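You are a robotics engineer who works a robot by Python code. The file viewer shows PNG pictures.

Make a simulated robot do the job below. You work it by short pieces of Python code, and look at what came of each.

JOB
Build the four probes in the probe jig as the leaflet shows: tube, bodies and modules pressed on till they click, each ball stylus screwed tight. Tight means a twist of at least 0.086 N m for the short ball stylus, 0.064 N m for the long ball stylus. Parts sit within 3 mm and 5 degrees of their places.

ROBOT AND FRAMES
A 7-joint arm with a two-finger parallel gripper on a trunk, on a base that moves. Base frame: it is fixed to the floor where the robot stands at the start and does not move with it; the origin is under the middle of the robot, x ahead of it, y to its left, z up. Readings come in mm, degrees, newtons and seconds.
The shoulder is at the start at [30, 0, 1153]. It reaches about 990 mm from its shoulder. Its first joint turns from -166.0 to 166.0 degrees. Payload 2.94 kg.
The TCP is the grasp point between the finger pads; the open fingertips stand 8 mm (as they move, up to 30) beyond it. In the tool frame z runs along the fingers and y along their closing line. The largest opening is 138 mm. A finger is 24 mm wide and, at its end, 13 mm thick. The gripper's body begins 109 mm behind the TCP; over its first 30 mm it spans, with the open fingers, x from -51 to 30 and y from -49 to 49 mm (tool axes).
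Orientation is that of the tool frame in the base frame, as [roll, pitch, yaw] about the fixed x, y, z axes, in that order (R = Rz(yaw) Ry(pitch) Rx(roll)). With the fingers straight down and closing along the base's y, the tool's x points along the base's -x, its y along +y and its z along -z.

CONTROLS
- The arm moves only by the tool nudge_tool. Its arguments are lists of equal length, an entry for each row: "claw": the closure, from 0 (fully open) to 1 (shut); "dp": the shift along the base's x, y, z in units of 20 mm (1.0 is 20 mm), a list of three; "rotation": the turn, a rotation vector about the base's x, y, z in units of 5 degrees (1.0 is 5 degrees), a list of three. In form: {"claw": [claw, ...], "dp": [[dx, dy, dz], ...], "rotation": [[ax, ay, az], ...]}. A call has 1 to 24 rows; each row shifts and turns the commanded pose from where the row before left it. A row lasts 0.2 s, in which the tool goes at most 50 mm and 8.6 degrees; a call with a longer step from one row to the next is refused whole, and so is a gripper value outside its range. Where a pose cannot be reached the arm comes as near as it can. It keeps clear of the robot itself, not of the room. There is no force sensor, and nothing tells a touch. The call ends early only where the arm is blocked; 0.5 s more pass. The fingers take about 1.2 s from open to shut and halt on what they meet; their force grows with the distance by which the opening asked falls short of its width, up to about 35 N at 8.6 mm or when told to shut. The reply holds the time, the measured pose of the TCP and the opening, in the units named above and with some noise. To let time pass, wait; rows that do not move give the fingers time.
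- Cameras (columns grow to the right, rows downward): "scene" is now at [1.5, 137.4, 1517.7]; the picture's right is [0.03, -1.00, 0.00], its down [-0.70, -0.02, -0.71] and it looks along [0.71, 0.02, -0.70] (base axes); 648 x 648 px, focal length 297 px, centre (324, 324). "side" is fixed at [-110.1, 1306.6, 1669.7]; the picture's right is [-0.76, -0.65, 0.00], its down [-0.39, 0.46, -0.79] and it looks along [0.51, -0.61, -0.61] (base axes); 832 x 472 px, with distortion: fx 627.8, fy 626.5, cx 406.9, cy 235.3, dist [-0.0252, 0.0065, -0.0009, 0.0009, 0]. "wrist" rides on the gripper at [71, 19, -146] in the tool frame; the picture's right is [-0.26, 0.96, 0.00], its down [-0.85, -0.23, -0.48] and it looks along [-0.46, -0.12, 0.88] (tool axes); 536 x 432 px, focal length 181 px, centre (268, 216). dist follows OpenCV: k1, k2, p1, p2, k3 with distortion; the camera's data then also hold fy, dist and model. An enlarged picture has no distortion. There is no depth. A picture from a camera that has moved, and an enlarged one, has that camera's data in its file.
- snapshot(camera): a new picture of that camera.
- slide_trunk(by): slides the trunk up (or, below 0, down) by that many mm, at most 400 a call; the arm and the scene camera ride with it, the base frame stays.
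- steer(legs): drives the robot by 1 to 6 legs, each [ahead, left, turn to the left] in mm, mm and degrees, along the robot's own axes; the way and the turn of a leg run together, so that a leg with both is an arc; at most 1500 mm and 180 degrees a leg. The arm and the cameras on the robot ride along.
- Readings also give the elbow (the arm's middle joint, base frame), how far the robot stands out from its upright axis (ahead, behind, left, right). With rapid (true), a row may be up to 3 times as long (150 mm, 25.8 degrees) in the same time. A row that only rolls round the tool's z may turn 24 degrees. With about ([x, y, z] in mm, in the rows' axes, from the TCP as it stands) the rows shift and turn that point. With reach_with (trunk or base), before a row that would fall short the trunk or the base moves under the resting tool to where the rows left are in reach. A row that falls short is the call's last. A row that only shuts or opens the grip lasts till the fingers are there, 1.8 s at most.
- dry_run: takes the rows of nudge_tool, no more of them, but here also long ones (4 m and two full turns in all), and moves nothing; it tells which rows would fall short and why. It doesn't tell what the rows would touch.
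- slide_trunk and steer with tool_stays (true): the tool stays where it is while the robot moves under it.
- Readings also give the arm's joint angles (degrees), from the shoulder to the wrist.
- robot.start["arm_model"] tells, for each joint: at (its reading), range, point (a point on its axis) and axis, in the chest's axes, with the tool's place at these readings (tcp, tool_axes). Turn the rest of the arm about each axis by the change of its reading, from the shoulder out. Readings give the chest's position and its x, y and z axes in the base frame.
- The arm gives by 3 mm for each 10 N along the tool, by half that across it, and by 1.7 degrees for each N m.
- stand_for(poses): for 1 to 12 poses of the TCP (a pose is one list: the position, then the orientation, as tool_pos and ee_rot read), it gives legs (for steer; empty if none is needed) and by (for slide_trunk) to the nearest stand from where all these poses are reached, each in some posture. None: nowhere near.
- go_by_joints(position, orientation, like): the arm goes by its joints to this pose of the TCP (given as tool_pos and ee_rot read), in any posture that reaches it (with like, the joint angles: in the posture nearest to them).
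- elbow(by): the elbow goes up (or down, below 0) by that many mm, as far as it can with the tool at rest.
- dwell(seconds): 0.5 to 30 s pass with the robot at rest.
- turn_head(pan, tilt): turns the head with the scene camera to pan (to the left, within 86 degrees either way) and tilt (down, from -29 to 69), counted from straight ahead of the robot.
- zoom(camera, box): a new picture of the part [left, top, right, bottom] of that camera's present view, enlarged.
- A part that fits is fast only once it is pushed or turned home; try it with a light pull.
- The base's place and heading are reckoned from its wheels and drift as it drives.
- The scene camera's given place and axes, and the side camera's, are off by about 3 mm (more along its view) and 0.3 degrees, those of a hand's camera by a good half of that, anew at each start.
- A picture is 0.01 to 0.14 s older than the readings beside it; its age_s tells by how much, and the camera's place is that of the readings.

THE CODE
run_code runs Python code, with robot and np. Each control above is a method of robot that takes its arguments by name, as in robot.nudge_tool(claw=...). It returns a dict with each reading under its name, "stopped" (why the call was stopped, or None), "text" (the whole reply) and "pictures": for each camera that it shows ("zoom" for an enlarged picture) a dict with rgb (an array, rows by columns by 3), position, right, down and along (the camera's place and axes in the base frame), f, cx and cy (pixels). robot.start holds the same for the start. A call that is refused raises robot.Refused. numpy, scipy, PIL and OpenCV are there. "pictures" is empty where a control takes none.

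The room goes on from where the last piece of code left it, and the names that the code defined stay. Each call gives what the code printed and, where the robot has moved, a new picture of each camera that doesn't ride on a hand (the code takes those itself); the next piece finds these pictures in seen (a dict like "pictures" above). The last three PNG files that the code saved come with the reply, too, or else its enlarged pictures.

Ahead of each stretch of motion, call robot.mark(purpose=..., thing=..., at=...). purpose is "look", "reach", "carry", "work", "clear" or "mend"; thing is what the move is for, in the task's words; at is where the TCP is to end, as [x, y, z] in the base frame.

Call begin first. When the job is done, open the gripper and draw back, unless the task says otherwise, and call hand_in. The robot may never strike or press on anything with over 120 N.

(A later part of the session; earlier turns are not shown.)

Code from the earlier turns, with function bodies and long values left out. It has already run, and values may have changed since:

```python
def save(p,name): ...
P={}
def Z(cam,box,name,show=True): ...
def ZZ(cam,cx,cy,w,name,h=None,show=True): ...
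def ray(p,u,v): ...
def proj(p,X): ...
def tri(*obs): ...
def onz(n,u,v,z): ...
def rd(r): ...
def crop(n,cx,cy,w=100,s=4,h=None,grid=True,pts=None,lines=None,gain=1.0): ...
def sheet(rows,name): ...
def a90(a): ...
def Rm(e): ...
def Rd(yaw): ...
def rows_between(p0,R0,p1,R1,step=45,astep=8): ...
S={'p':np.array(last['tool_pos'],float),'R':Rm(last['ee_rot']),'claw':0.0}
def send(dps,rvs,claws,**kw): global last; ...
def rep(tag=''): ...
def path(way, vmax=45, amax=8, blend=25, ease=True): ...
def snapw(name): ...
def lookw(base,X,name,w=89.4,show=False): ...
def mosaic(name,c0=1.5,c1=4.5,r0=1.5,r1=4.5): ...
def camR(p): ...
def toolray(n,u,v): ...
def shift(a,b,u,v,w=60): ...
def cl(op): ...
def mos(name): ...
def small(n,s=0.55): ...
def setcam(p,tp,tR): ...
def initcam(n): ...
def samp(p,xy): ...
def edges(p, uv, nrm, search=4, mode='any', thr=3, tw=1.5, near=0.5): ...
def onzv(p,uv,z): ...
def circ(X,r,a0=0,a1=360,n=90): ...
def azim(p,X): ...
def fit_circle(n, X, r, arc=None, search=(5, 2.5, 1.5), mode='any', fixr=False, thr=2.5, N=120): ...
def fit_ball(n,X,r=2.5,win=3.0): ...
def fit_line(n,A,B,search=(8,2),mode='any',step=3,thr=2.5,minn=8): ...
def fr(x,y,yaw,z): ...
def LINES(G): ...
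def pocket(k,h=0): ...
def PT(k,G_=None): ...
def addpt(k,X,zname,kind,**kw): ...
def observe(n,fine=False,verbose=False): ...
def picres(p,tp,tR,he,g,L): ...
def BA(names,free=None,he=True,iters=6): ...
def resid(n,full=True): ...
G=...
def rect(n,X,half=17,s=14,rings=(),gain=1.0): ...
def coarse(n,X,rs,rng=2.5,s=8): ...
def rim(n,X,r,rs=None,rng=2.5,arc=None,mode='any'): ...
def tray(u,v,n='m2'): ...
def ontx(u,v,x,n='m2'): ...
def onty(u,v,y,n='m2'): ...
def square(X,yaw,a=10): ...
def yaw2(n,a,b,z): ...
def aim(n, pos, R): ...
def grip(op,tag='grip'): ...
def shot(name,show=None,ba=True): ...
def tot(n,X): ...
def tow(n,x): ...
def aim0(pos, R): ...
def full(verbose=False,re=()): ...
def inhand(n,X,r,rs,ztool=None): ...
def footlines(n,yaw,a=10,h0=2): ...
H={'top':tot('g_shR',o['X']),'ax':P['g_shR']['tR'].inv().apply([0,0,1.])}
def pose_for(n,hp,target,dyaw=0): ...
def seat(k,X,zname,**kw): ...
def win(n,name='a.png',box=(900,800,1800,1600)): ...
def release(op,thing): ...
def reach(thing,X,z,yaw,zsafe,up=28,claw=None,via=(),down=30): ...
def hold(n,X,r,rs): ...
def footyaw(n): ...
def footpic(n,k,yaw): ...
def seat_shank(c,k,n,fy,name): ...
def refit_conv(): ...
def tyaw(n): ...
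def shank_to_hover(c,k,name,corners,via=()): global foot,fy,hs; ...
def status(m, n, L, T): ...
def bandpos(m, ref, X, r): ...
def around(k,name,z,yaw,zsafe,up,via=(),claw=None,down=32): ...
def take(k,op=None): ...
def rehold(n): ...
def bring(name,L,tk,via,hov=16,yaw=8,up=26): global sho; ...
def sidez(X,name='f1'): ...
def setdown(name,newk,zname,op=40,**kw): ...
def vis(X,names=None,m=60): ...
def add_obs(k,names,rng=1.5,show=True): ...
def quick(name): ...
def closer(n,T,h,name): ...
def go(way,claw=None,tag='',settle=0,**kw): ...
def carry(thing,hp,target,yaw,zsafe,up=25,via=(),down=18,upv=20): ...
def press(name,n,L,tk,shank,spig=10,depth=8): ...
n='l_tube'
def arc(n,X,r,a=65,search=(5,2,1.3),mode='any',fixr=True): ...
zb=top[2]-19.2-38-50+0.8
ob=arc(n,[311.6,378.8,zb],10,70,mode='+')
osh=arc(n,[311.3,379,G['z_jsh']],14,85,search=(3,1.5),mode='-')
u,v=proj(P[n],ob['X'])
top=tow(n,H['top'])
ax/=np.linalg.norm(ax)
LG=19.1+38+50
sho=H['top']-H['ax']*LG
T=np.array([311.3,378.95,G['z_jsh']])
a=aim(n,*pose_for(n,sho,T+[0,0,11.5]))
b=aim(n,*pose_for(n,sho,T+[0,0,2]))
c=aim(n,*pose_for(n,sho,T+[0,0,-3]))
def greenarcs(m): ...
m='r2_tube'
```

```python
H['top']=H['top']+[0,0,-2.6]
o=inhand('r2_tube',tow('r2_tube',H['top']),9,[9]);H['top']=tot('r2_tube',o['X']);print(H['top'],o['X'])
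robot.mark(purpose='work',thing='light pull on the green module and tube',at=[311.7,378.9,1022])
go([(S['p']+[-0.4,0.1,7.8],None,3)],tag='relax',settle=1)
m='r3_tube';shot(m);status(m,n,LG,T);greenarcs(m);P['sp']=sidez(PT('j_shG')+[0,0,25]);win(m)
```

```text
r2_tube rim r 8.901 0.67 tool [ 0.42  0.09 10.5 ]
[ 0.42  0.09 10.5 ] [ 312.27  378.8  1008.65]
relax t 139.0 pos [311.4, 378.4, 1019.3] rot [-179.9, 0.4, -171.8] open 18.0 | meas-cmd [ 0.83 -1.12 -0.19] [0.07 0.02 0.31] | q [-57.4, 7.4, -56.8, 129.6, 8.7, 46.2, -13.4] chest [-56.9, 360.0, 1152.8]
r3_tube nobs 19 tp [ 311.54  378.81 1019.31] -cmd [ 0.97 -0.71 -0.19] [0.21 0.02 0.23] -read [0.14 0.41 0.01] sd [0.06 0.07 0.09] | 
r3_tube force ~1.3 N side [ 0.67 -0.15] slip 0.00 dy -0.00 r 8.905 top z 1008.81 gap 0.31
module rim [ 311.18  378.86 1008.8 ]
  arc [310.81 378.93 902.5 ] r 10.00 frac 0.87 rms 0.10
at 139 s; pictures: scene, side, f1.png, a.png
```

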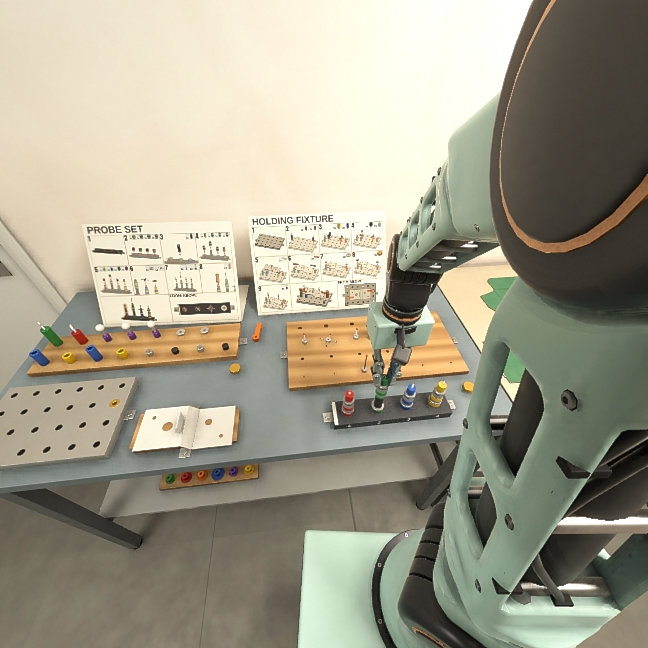

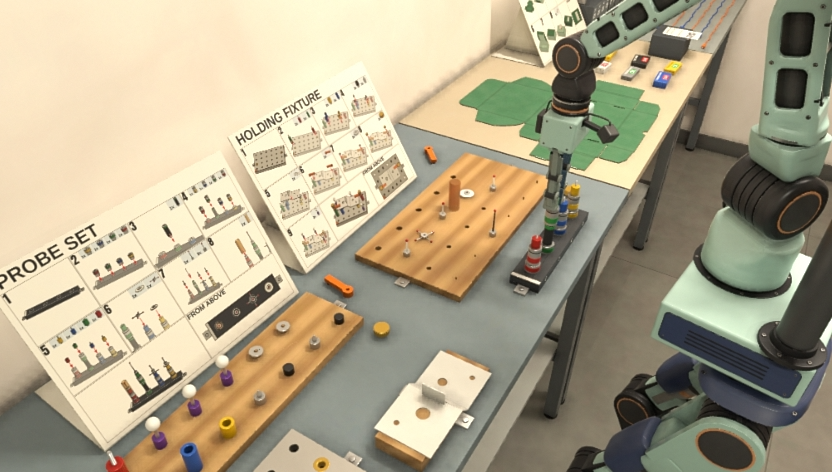

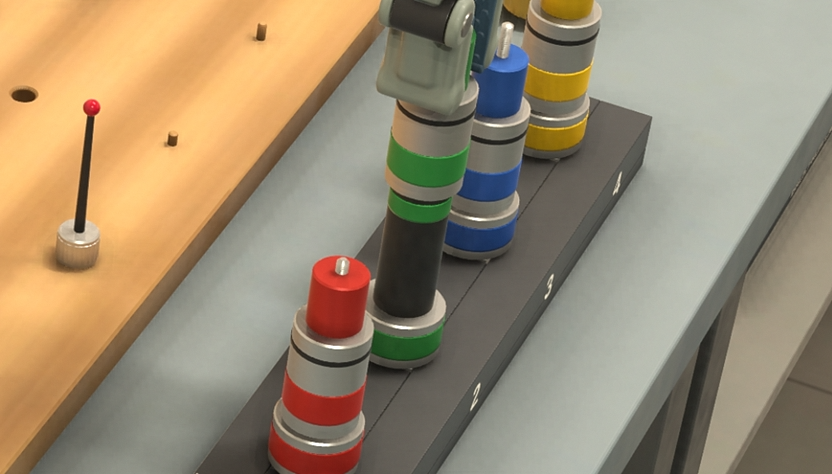

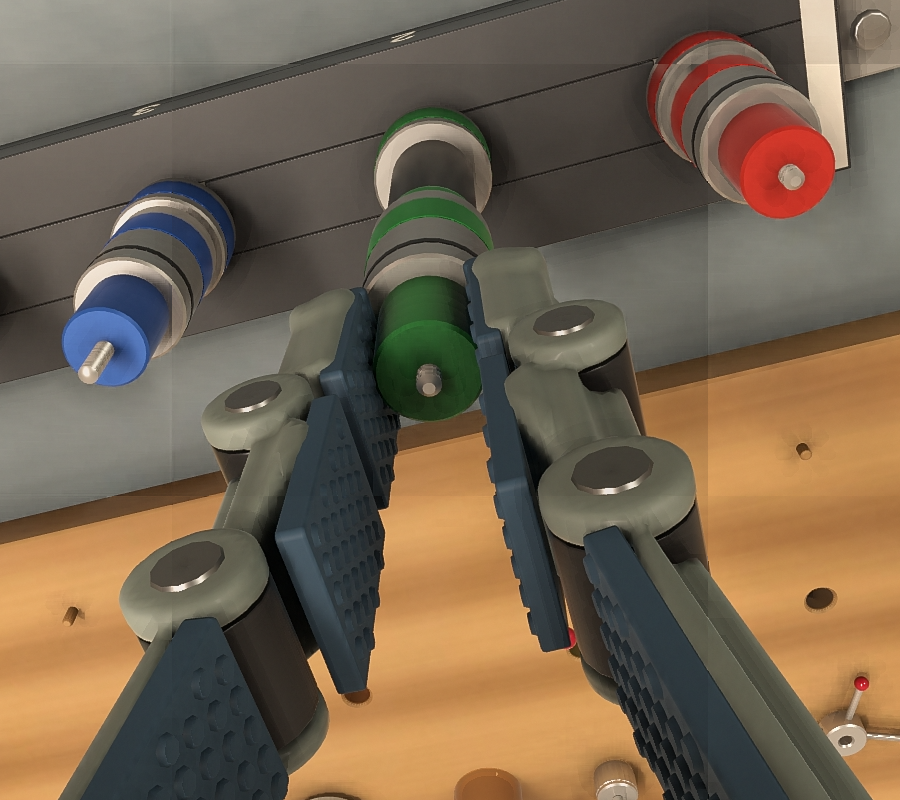

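```python
go([(S['p']+[0.45,0,4.4],None,1.5)],tag='pull',settle=1)
m='r4_tube';shot(m);status(m,n,LG,T);greenarcs(m);sidez(PT('j_shG')+[0,0,25])
print('side shifts: body',shift('sp','f1',425,165,22),'shank',shift('sp','f1',410,345,16))
sheet([[crop('r3_tube',1333,980,220,3),crop(m,1333,980,220,3)],[crop('sp',410,280,220,3),crop('f1',410,280,220,3)]],'sh.png')
```

```text
pull t 140.1 pos [311.4, 378.3, 1023.9] rot [-180.0, 0.3, -171.9] open 18.0 | meas-cmd [ 0.38 -1.22  0.01] [0.16 0.13 0.21] | q [-57.8, 6.8, -57.0, 129.3, 7.8, 47.0, -12.6] chest [-56.9, 359.9, 1153.0]
r4_tube nobs 19 tp [ 311.52  378.87 1023.48] -cmd [ 0.5  -0.66 -0.41] [0.19 0.13 0.21] -read [ 0.12  0.57 -0.42] sd [0.06 0.07 0.09] | 
r4_tube force ~0.6 N side [ 0.2  -0.09] slip -0.01 dy -0.01 r 8.901 top z 1012.97 gap 4.47
module rim [ 311.14  378.91 1012.98]
  arc [310.78 378.93 906.68] r 10.00 frac 0.99 rms 0.18
side shifts: body [ 2.83 -9.23] shank [0.02 0.  ]
at 140 s; pictures: scene, side, f1.png, sh.png
```

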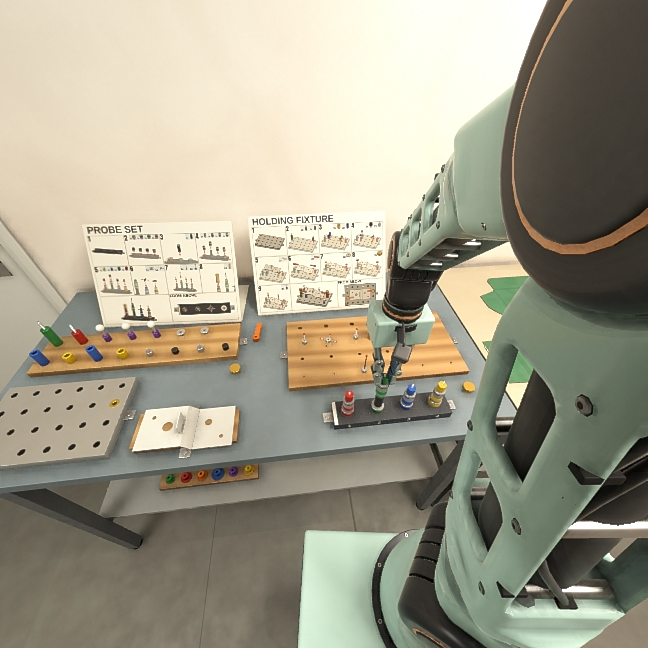

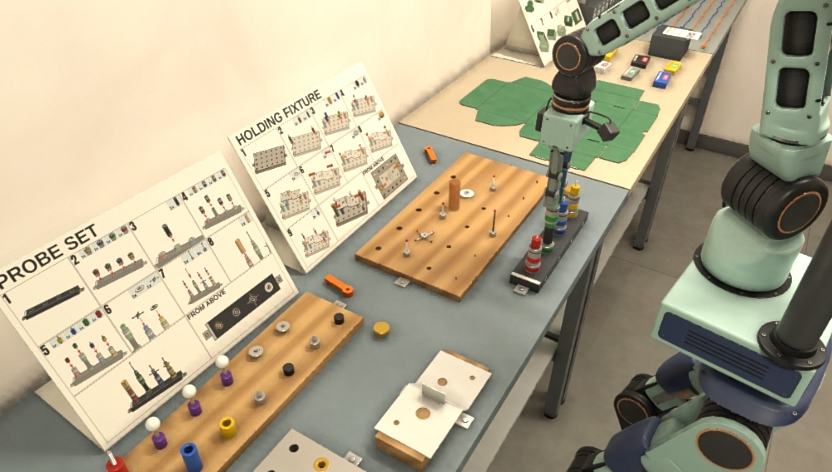

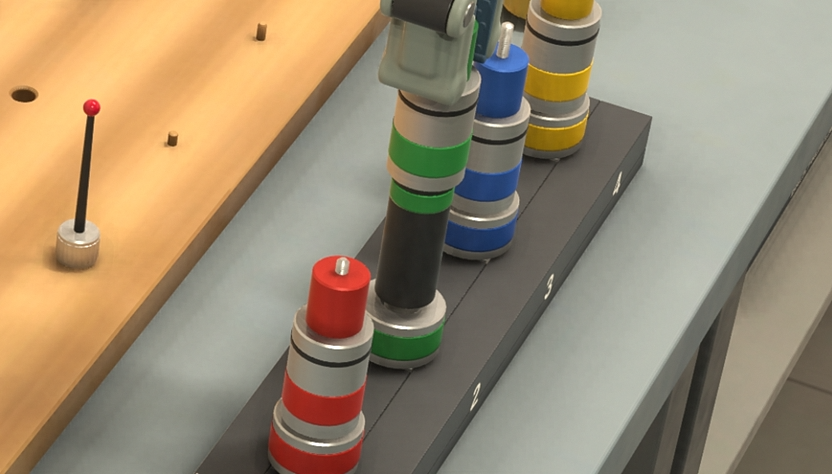

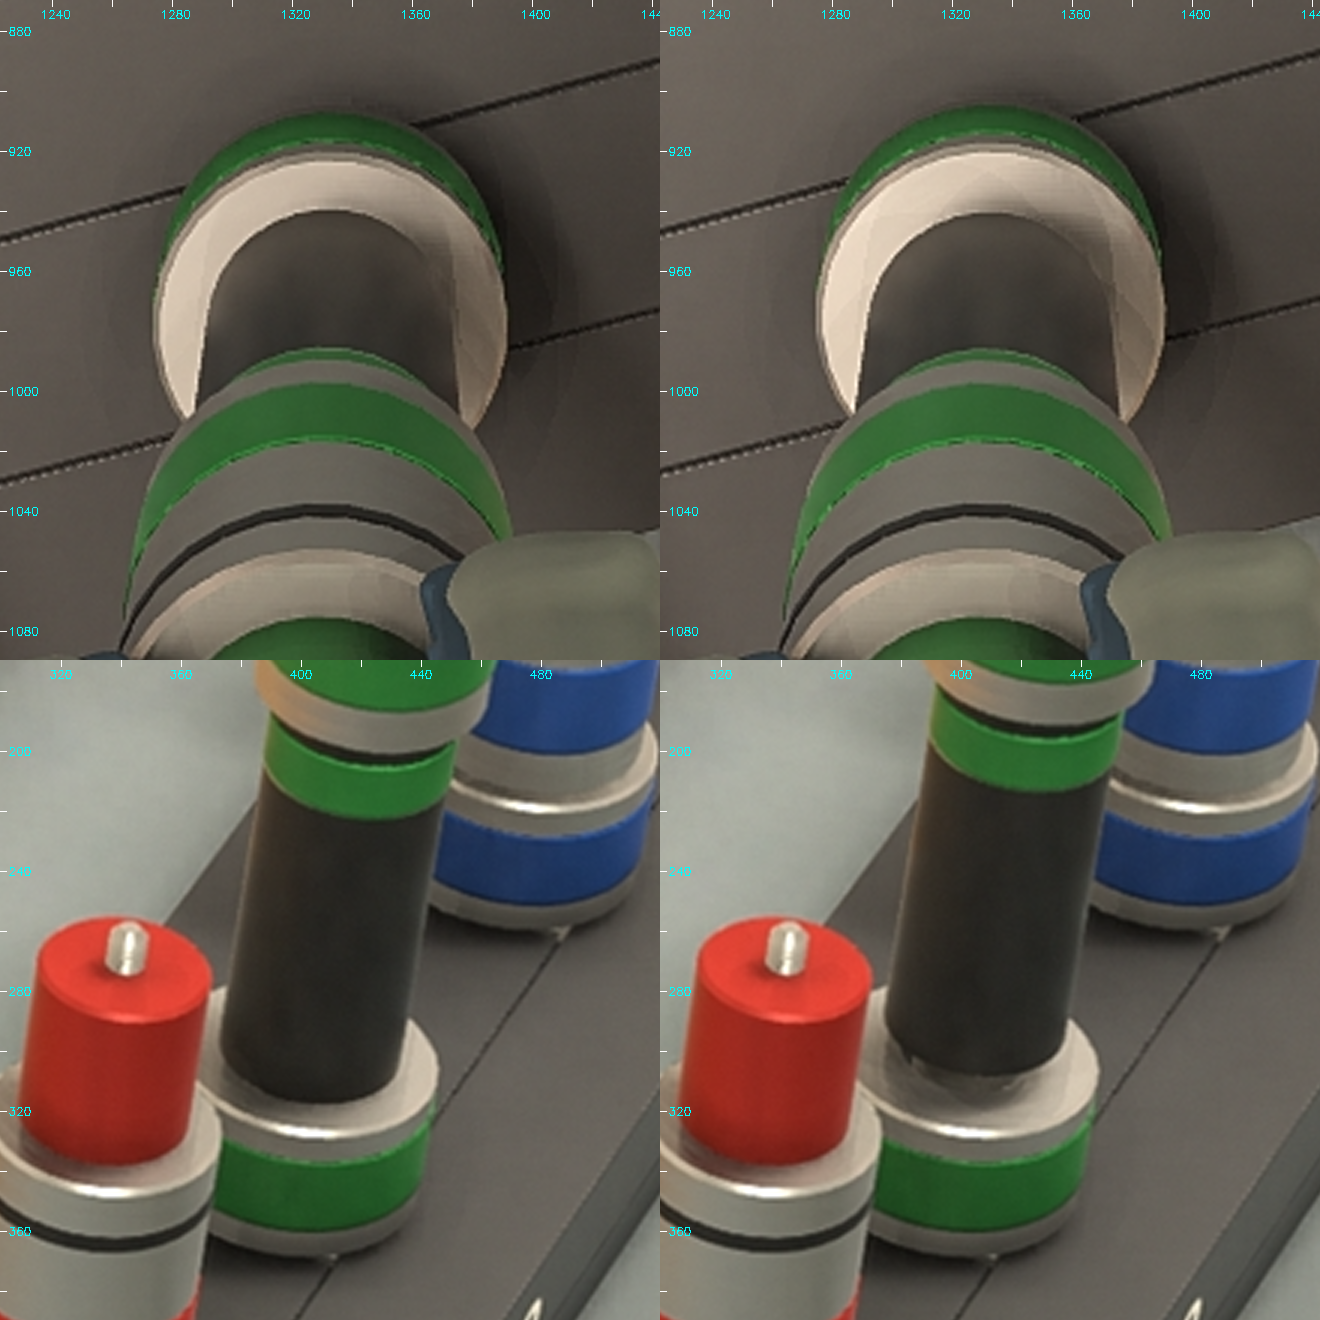

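```python
def joint(m,dz=0.0,dzs=0.0):
    p=P[m];zs=G['z_jsh']
    t=fit_circle(m,[311.2,378.9,zs+0.8+dz],10,arc=(-65,65),search=(5,2,1.3),mode='+',fixr=True,N=200,thr=2)
    # lower edge of the shank's green band: green inside, grey outside
    s=fit_circle(m,[311.3,378.9,zs-3.5+dzs],15.0,arc=(-55,55),search=(4,2,1.3),mode=(-1,1,-1),fixr=True,N=200,thr=2)
    return t,s
for m,dz,dzs in [('h_tube',None,0),('p1_tube',0,0),('p2_tube',0,0),('u_tube',2.6,2.6),('h_boG',0,0),('p_boG',0,0),('u_boG',1,1),('h_moG',0,0),('p_moG',0,0),('u_moG',2.7,0),('l_tube',14.5,0),('r1_tube',0,0),('r2_tube',0,0),('r3_tube',0,0),('r4_tube',4.2,0)]:
    t,s=joint(m,dz or 0,dzs)
    print(m.ljust(8),'tube',t['X'][:2],round(t['frac'],2),'shank',s['X'][:2],round(s['frac'],2),round(s['rms'],2),'diff',(t['X']-s['X'])[:2])
print(pocket(2))
ims=[]
for m in ['p2_tube','p_boG','h_moG','p_moG','r1_tube','r2_tube','r3_tube','h_boG']:
    ims.append(rect(m,np.r_[pocket(2)[:2],G['z_jsh']],18,10,rings=(14,10),gain=1.2))
sheet([ims[:4],ims[4:]],'sh.png')
```

```text
h_tube   tube [310.61 378.88] 0.71 shank [311.64 378.97] 0.84 0.34 diff [-1.03 -0.09]
p1_tube  tube [311.78 378.65] 0.89 shank [312.22 378.69] 0.72 0.32 diff [-0.44 -0.04]
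p2_tube  tube [311.79 378.62] 0.9 shank [312.23 378.7 ] 0.7 0.34 diff [-0.43 -0.08]
u_tube   tube [311.49 378.65] 0.89 shank [311.94 378.52] 0.89 0.39 diff [-0.46  0.13]
h_boG    tube [311.78 378.75] 0.96 shank [312.16 378.67] 0.7 0.3 diff [-0.38  0.08]
p_boG    tube [311.85 378.76] 0.97 shank [312.25 378.64] 0.72 0.32 diff [-0.4   0.12]
u_boG    tube [311.85 378.67] 0.97 shank [312.25 378.52] 0.69 0.29 diff [-0.41  0.14]
h_moG    tube [311.73 378.81] 0.92 shank [312.09 378.94] 0.49 0.28 diff [-0.36 -0.13]
p_moG    tube [311.9  378.87] 0.92 shank [312.31 378.78] 0.56 0.32 diff [-0.41  0.09]
u_moG    tube [311.41 378.85] 0.96 shank [312.03 378.7 ] 0.52 0.35 diff [-0.61  0.14]
l_tube   tube [310.67 378.43] 1.0 shank [312.12 378.09] 0.59 0.42 diff [-1.45  0.34]
r1_tube  tube [311.03 379.  ] 0.9 shank [311.76 378.3 ] 0.59 0.49 diff [-0.73  0.7 ]
r2_tube  tube [311.17 378.97] 0.97 shank [311.75 378.93] 0.66 0.25 diff [-0.58  0.04]
r3_tube  tube [310.88 378.91] 0.9 shank [311.57 378.9 ] 0.56 0.22 diff [-0.69  0.01]
r4_tube  tube [310.85 378.92] 0.99 shank [311.7  378.21] 0.52 0.46 diff [-0.85  0.71]
[311.36 378.86 882.37]
at 140 s; pictures: sh.png
```

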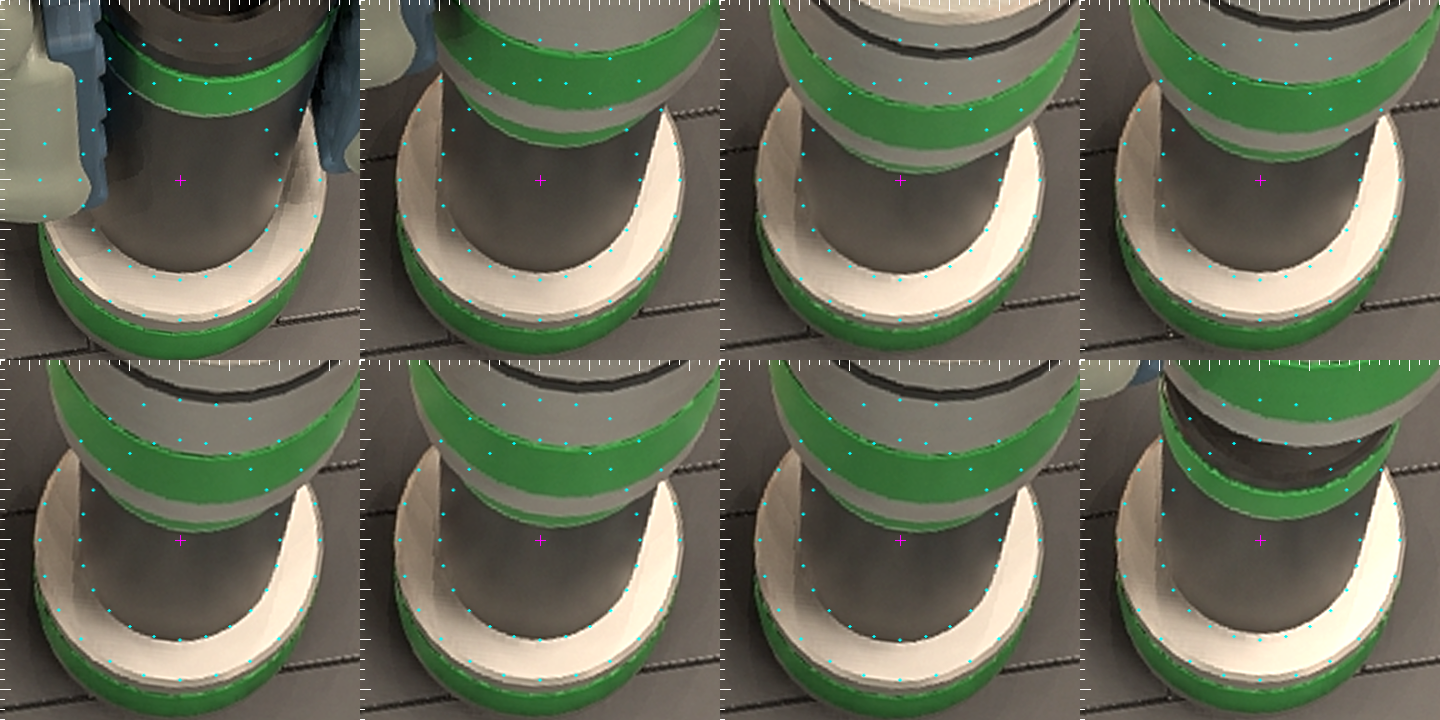

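```python
robot.mark(purpose='mend',thing='lift the tube well clear of the green shank',at=[311.6,378.9,1051])
go([(S['p']+[0,0,8],None,5),(S['p']+[0,0,28],None,10)],tag='lift')
n='l2_tube';shot(n);win(n)
top=tow(n,H['top']);print('module rim',top)
ob=arc(n,[311,378.8,top[2]-LG+0.8],10,70,mode='+')
o=rim(n,np.r_[311.2,378.9,G['z_jsh']],14.0,[14.0],rng=1,arc=(-100,100));print('shank outer',o['X'],o['r'],o['frac'])
o2=fit_circle(n,o['X'],7.2,arc=(-60,60),search=(2,1.3),fixr=True,N=200);print('shank bore',o2['X'],o2['frac'])
sheet([[rect(n,np.r_[pocket(2)[:2],G['z_jsh']],18,20,rings=(14,7.2),gain=1.2)]],'sh.png')
sidez(PT('j_shG')+[0,0,25])
```

```text
lift t 141.5 pos [311.0, 379.5, 1051.6] rot [-180.0, 0.3, -171.8] open 18.0 | meas-cmd [-0.02 -0.02 -0.29] [0.16 0.13 0.31] | q [-59.7, 1.9, -57.0, 127.0, 2.0, 51.7, -6.9] chest [-56.9, 360.1, 1153.0]
l2_tube nobs 19 tp [ 311.58  379.25 1051.2 ] -cmd [ 0.56 -0.27 -0.69] [0.15 0.17 0.25] -read [ 0.58 -0.25 -0.4 ] sd [0.07 0.09 0.1 ] | 
module rim [ 311.19  379.29 1040.7 ]
  arc [310.59 379.16 934.4 ] r 10.00 frac 0.94 rms 0.15
shank outer [311.42 379.19 901.4 ] 14.25278289709783 0.7878787878787878
shank bore [311.13 378.92 901.4 ] 1.0
at 142 s; pictures: scene, side, a.png, sh.png, f1.png
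```

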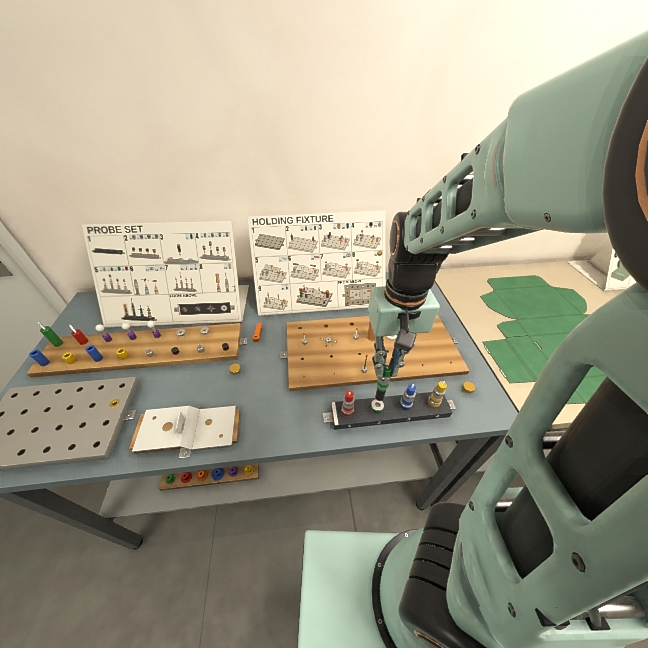

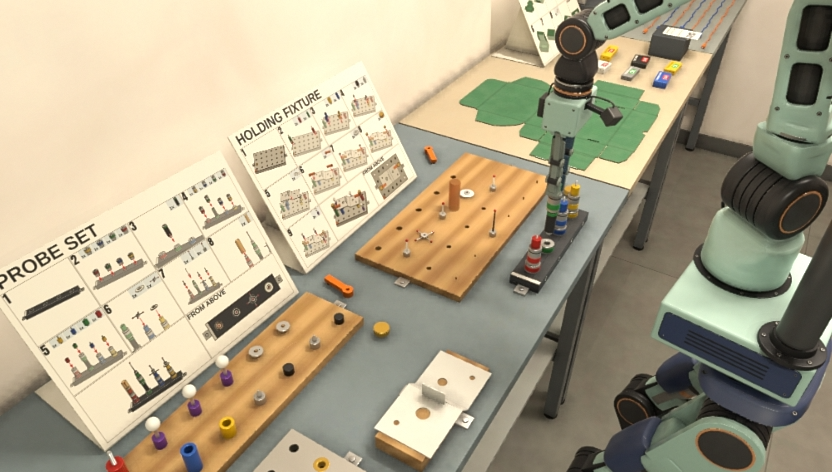

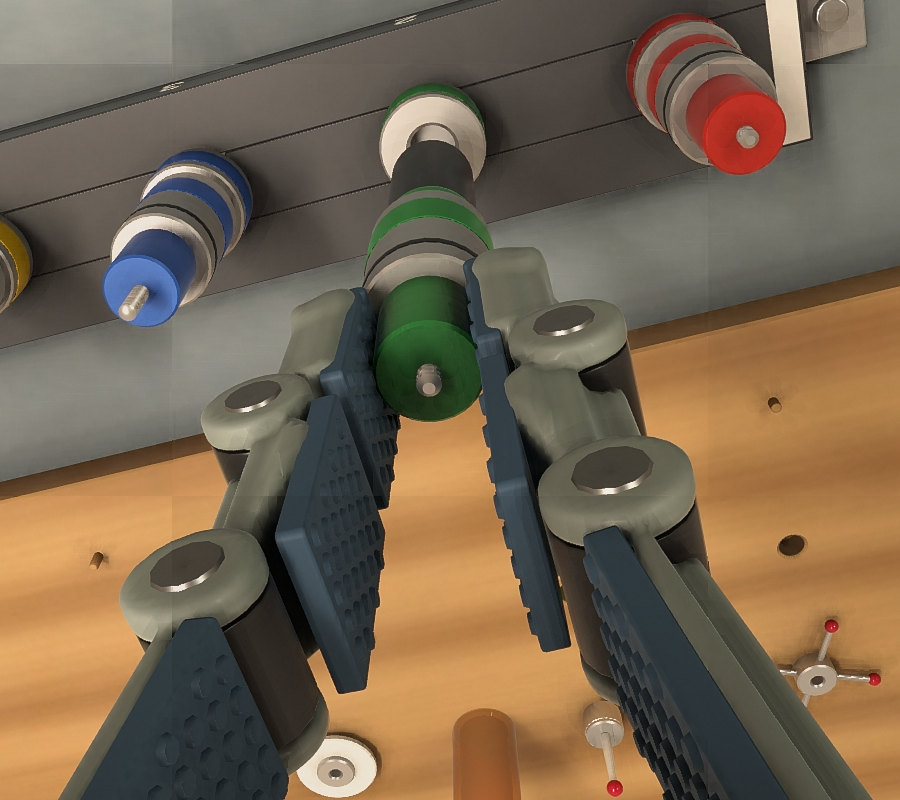

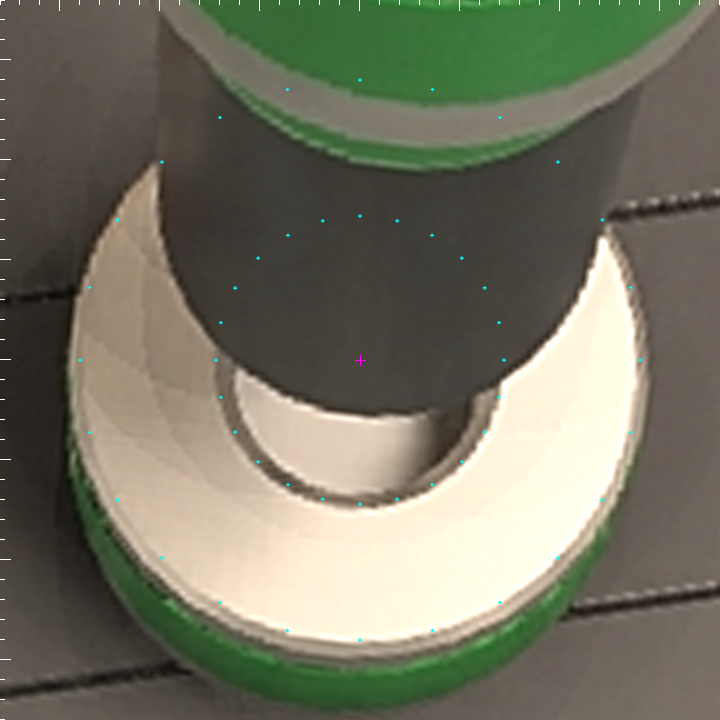

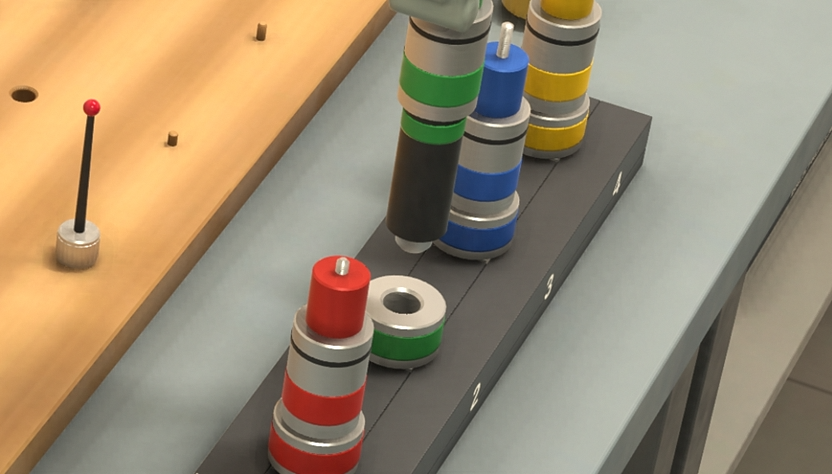

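```python
def tube_state(n):
    global sho
    top=tow(n,H['top']);ob=arc(n,[311,378.9,top[2]-LG+0.8],10,70,mode='+')
    ax=top-ob['X'];ax/=np.linalg.norm(ax);H['ax']=P[n]['tR'].inv().apply(ax);sho=H['top']-H['ax']*LG
    print('top',top,'shoulder',tow(n,sho),'lean deg',np.degrees(ax[:2]))
T=np.array([311.2,378.9,G['z_jsh']])
tube_state(n)
a=aim(n,*pose_for(n,sho,T+[0,0,16]));b=aim(n,*pose_for(n,sho,T+[0,0,12]))
robot.mark(purpose='mend',thing='press the tube home again',at=(b[0]+[0,0,-12]).round(1).tolist())
go([(*a,7),(*b,2)],tag='down',settle=1)
n='l3_tube';shot(n);tube_state(n);print(tow(n,sho)-T)
```

```text
arc [310.59 379.16 934.4 ] r 10.00 frac 0.94 rms 0.15
top [ 311.19  379.29 1040.7 ] shoulder [310.59 379.16 933.61] lean deg [0.33 0.07]
down t 143.1 pos [311.6, 379.7, 1030.7] rot [180.0, 0.7, -171.9] open 18.0 | meas-cmd [ 0.64  0.58 -0.99] [0.14 0.06 0.21] | q [-58.0, 5.1, -56.5, 129.1, 5.8, 47.6, -10.6] chest [-56.9, 359.9, 1153.0]
l3_tube nobs 19 tp [ 311.56  379.29 1030.18] -cmd [ 0.6   0.17 -1.51] [0.16 0.07 0.21] -read [-0.04 -0.41 -0.52] sd [0.06 0.08 0.09] | 
  arc [311.34 379.38 913.38] r 10.00 frac 0.77 rms 0.23
top [ 311.26  379.34 1019.68] shoulder [311.34 379.38 912.58] lean deg [-0.05 -0.02]
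[ 0.14  0.48 11.18]
at 143 s; pictures: scene, side, 1608_zoom.png, 1609_zoom.png, 1610_zoom.png
```

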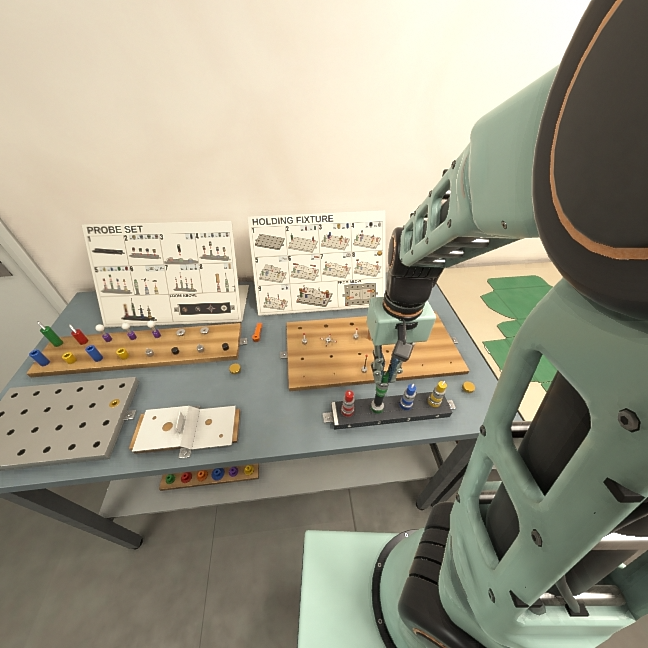

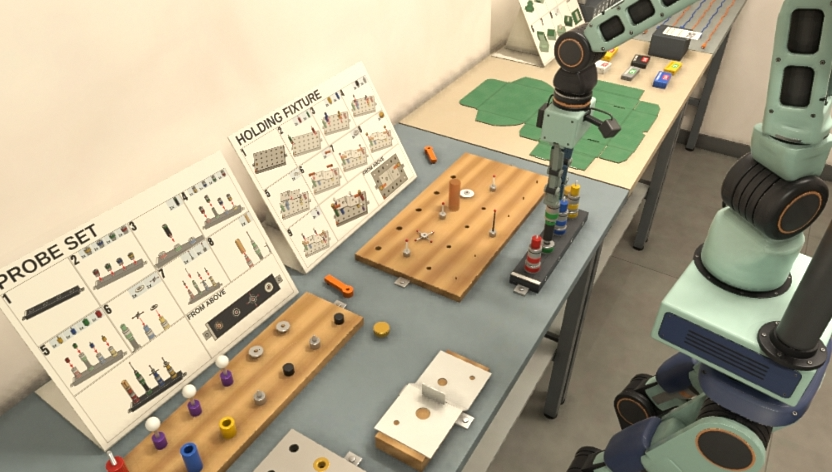

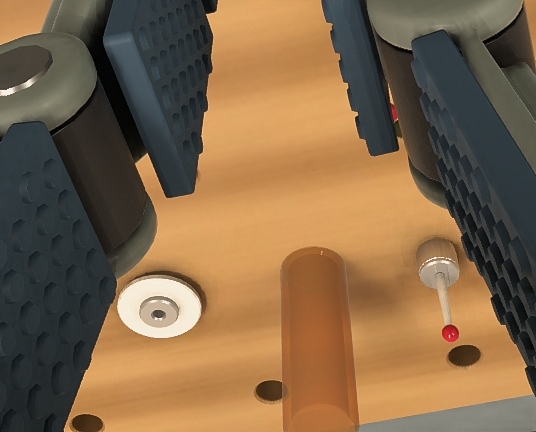

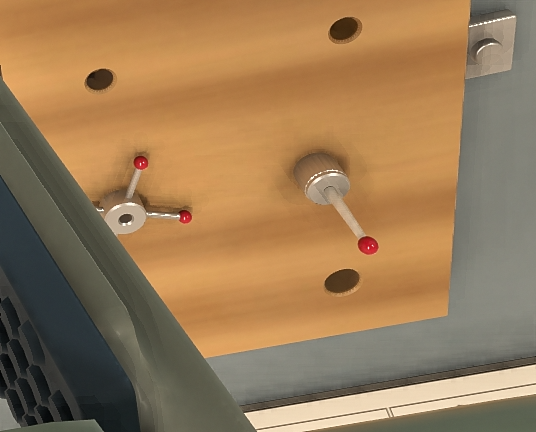

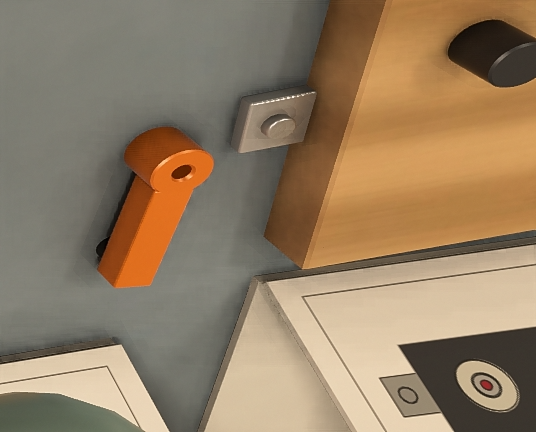

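```python
p0=S['p'].copy()
go([(p0+[-0.25,-0.15,-2],None,2),(p0+[-0.3,-0.15,-11],None,3),(p0+[-0.5,-0.15,-17.7],None,2.2)],tag='press')
m='r5_tube';shot(m);status(m,n,LG,T)
t,s=joint(m);print('tube',t['X'],'shank',s['X'],s['frac'],'diff',t['X']-s['X'],'top',tow(m,H['top']))
sheet([[rect(k,np.r_[pocket(2)[:2],G['z_jsh']],18,13,rings=(14,10),gain=1.2) for k in ('p_moG','r2_tube',m)]],'sh.png')
```

```text
press t 145.2 pos [310.9, 377.8, 1018.7] rot [180.0, 0.9, -171.9] open 18.0 | meas-cmd [ 0.44 -1.17  4.71] [ 0.17 -0.14  0.21] | q [-59.9, 7.9, -59.6, 129.9, 9.7, 45.7, -14.4] chest [-57.5, 359.0, 1152.8]
r5_tube nobs 19 tp [ 311.67  378.96 1019.2 ] -cmd [ 1.21 -0.01  5.21] [ 0.23 -0.15  0.21] -read [0.77 1.16 0.5 ] sd [0.06 0.07 0.09] | 
r5_tube force ~22.4 N side [ 0.61 -0.18] slip -0.03 dy 0.01 r 8.921 top z 1008.67 gap 0.17
tube [311.25 379.01 902.2 ] shank [311.81 378.25 897.9 ] 0.5081967213114754 diff [-0.55  0.76  4.3 ] top [ 311.4   379.03 1008.7 ]
at 145 s; pictures: scene, side, sh.png
```

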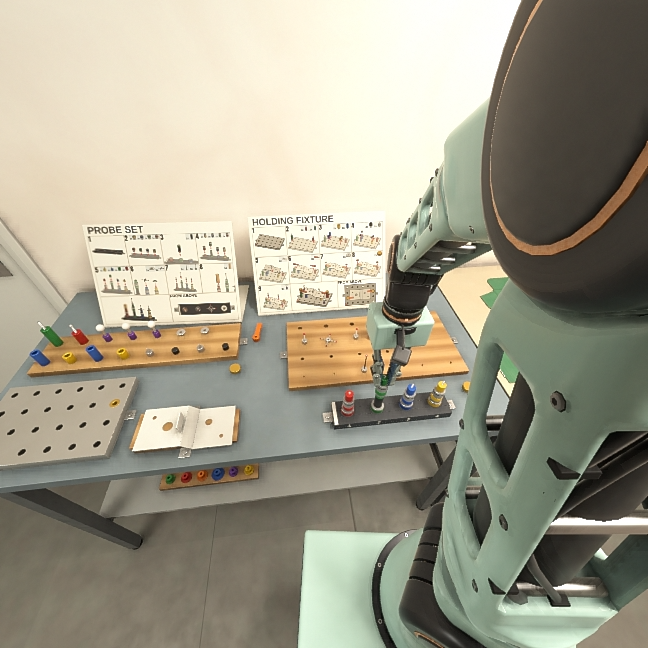

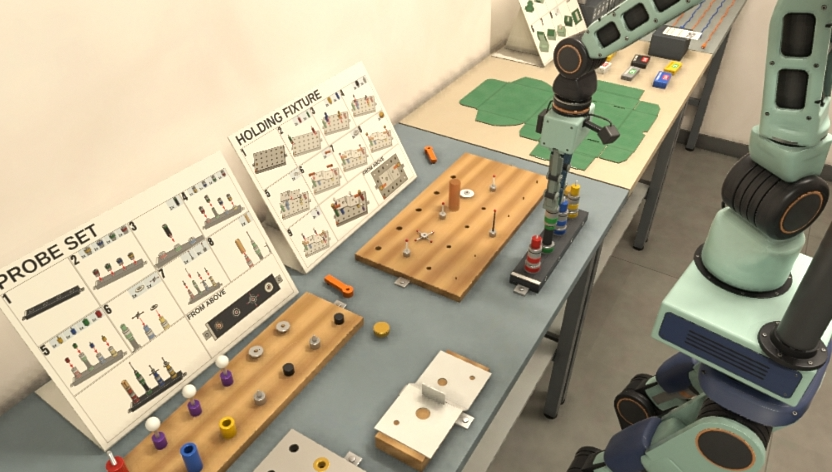

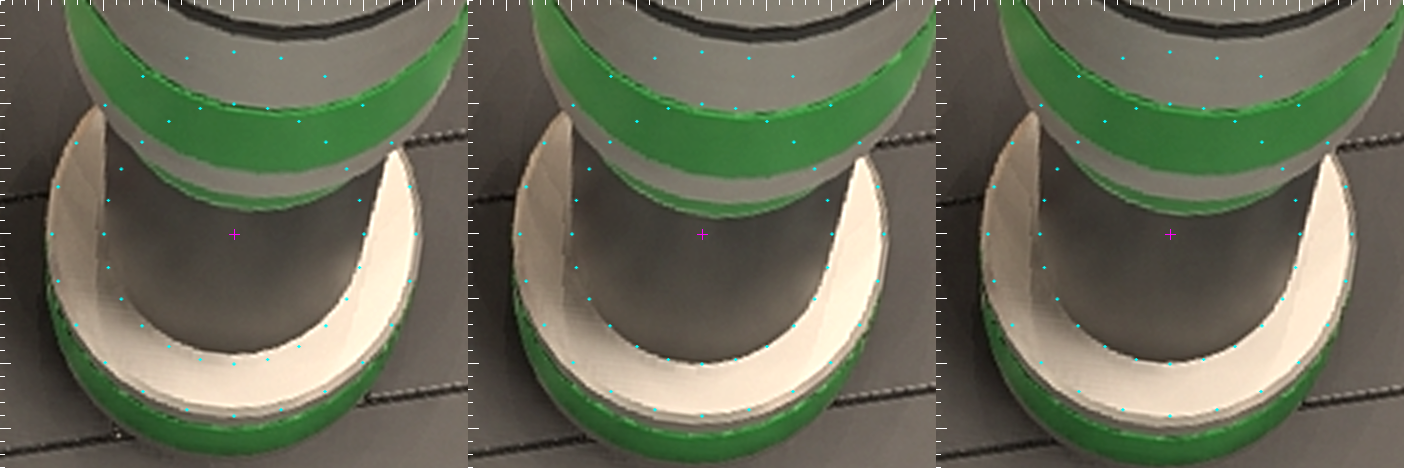

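```python
P['sp']=sidez(PT('j_shG')+[0,0,25])
robot.mark(purpose='work',thing='light pull on the green module and tube',at=[311.7,378.9,1022.2])
p0=S['p'].copy()
go([(p0+[0.25,0.1,5.8],None,3),(p0+[0.6,0.2,9],None,1.3)],tag='pull',settle=1)
m='r6_tube';shot(m);status(m,n,LG,T);sidez(PT('j_shG')+[0,0,25])
print('side shifts: body',shift('sp','f1',425,165,22),'shank',shift('sp','f1',410,345,16))
sheet([[crop('r5_tube',1333,980,220,3),crop(m,1333,980,220,3)],[crop('sp',410,280,220,3),crop('f1',410,280,220,3)]],'sh.png')
```

```text
pull t 146.8 pos [312.1, 379.2, 1022.4] rot [180.0, 0.8, -171.9] open 18.0 | meas-cmd [ 1.04  0.03 -0.59] [ 0.16 -0.04  0.21] | q [-60.4, 7.0, -59.7, 129.7, 8.5, 46.3, -13.3] chest [-56.3, 359.4, 1152.4]
r6_tube nobs 19 tp [ 311.64  379.08 1022.21] -cmd [ 0.58 -0.09 -0.78] [0.17 0.04 0.23] -read [-0.46 -0.12 -0.19] sd [0.06 0.07 0.09] | 
r6_tube force ~2.4 N side [-0.02 -0.26] slip -0.04 dy 0.01 r 8.910 top z 1011.66 gap 3.16
side shifts: body [ 2.4  -7.33] shank [ 0.38 -0.11]
at 147 s; pictures: scene, side, f1.png, sh.png
```

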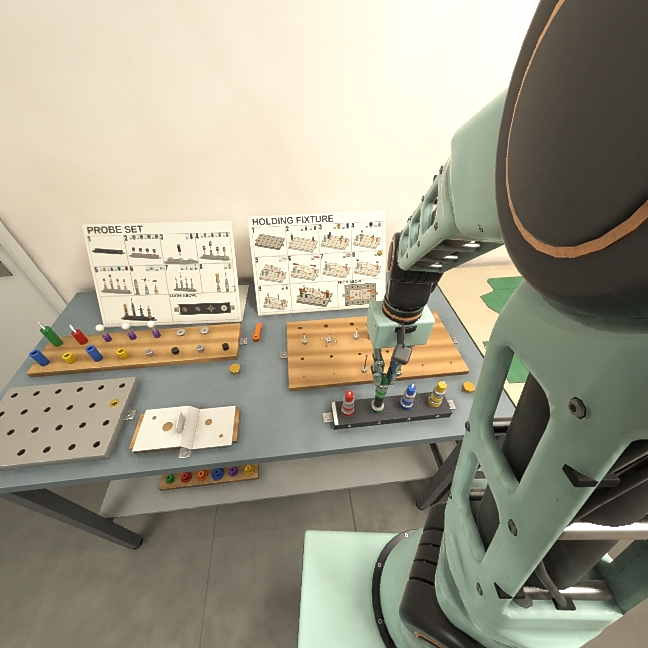

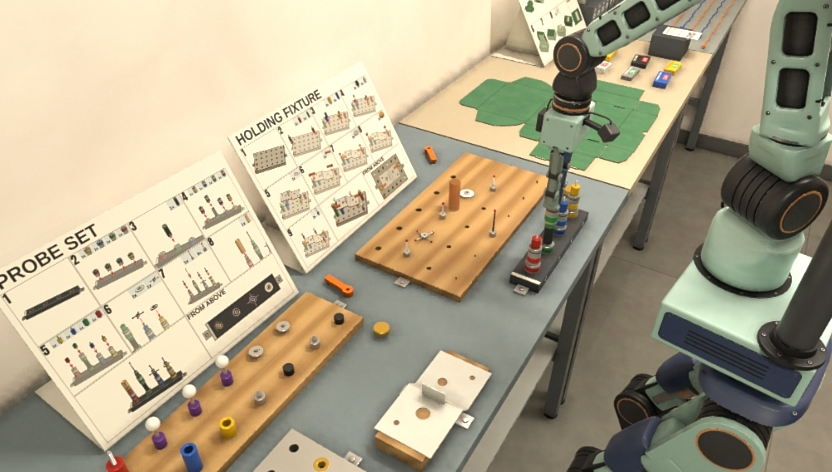

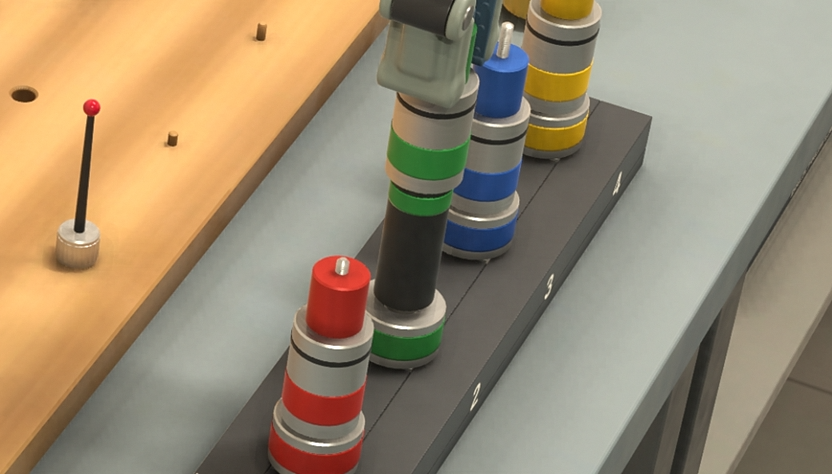

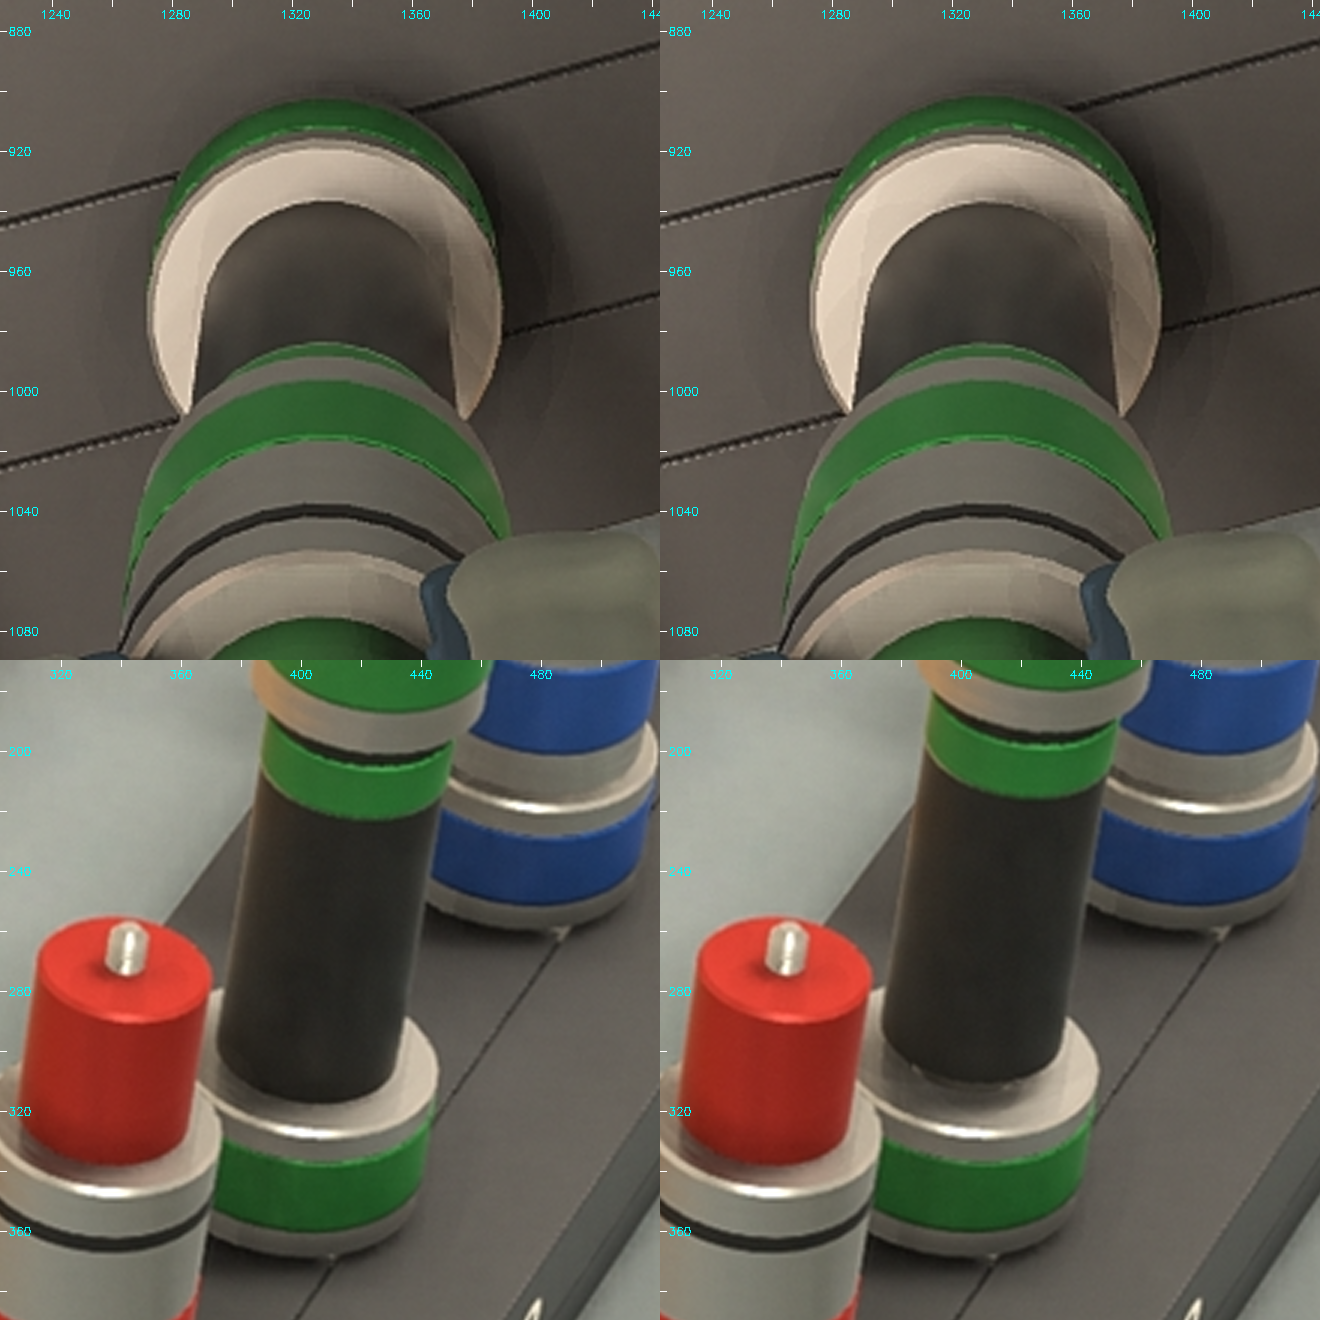

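```python
robot.mark(purpose='mend',thing='press the tube home harder',at=[311.7,378.9,1019])
p0=S['p'].copy()
go([(p0+[-0.1,-0.1,-3.2],None,2.5),(p0+[-1.1,-0.2,-17.5],None,2.6)],tag='press',settle=1)
m='r7_tube';shot(m);status(m,'r6_tube',LG,T)
t,s=joint(m);print('tube',t['X'],'shank',s['X'],s['frac'],'diff',t['X']-s['X'],'top',tow(m,H['top']))
sidez(PT('j_shG')+[0,0,25]);print('side shifts against the 22 N press: body',shift('sp','f1',425,165,22),'shank',shift('sp','f1',410,345,16));win(m)
sheet([[rect(k,np.r_[pocket(2)[:2],G['z_jsh']],18,13,rings=(14,10),gain=1.2) for k in ('p_moG','r5_tube',m)]],'sh.png')
```

```text
press t 148.6 pos [311.5, 378.3, 1017.0] rot [179.8, 1.1, -171.9] open 18.0 | meas-cmd [ 1.54 -0.67 11.51] [ 0.4  -0.31  0.22] | q [-58.9, 8.3, -59.0, 130.0, 10.5, 45.2, -15.3] chest [-59.3, 359.0, 1152.5]
r7_tube nobs 19 tp [ 311.88  378.27 1017.41] -cmd [ 1.92 -0.7  11.92] [ 0.41 -0.32  0.15] -read [ 0.38 -0.03  0.41] sd [0.06 0.07 0.08] | 
r7_tube force ~42.3 N side [ 1.34 -0.61] slip 1.64 dy -0.29 r 8.917 top z 1008.54 gap 0.04
tube [311.07 378.97 902.2 ] shank [311.66 378.86 897.9 ] 0.6885245901639344 diff [-0.59  0.11  4.3 ] top [ 311.65  378.37 1006.9 ]
side shifts against the 22 N press: body [-0.04 -0.92] shank [-0.16 -0.25]
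at 149 s; pictures: scene, side, f1.png, a.png, sh.png
```

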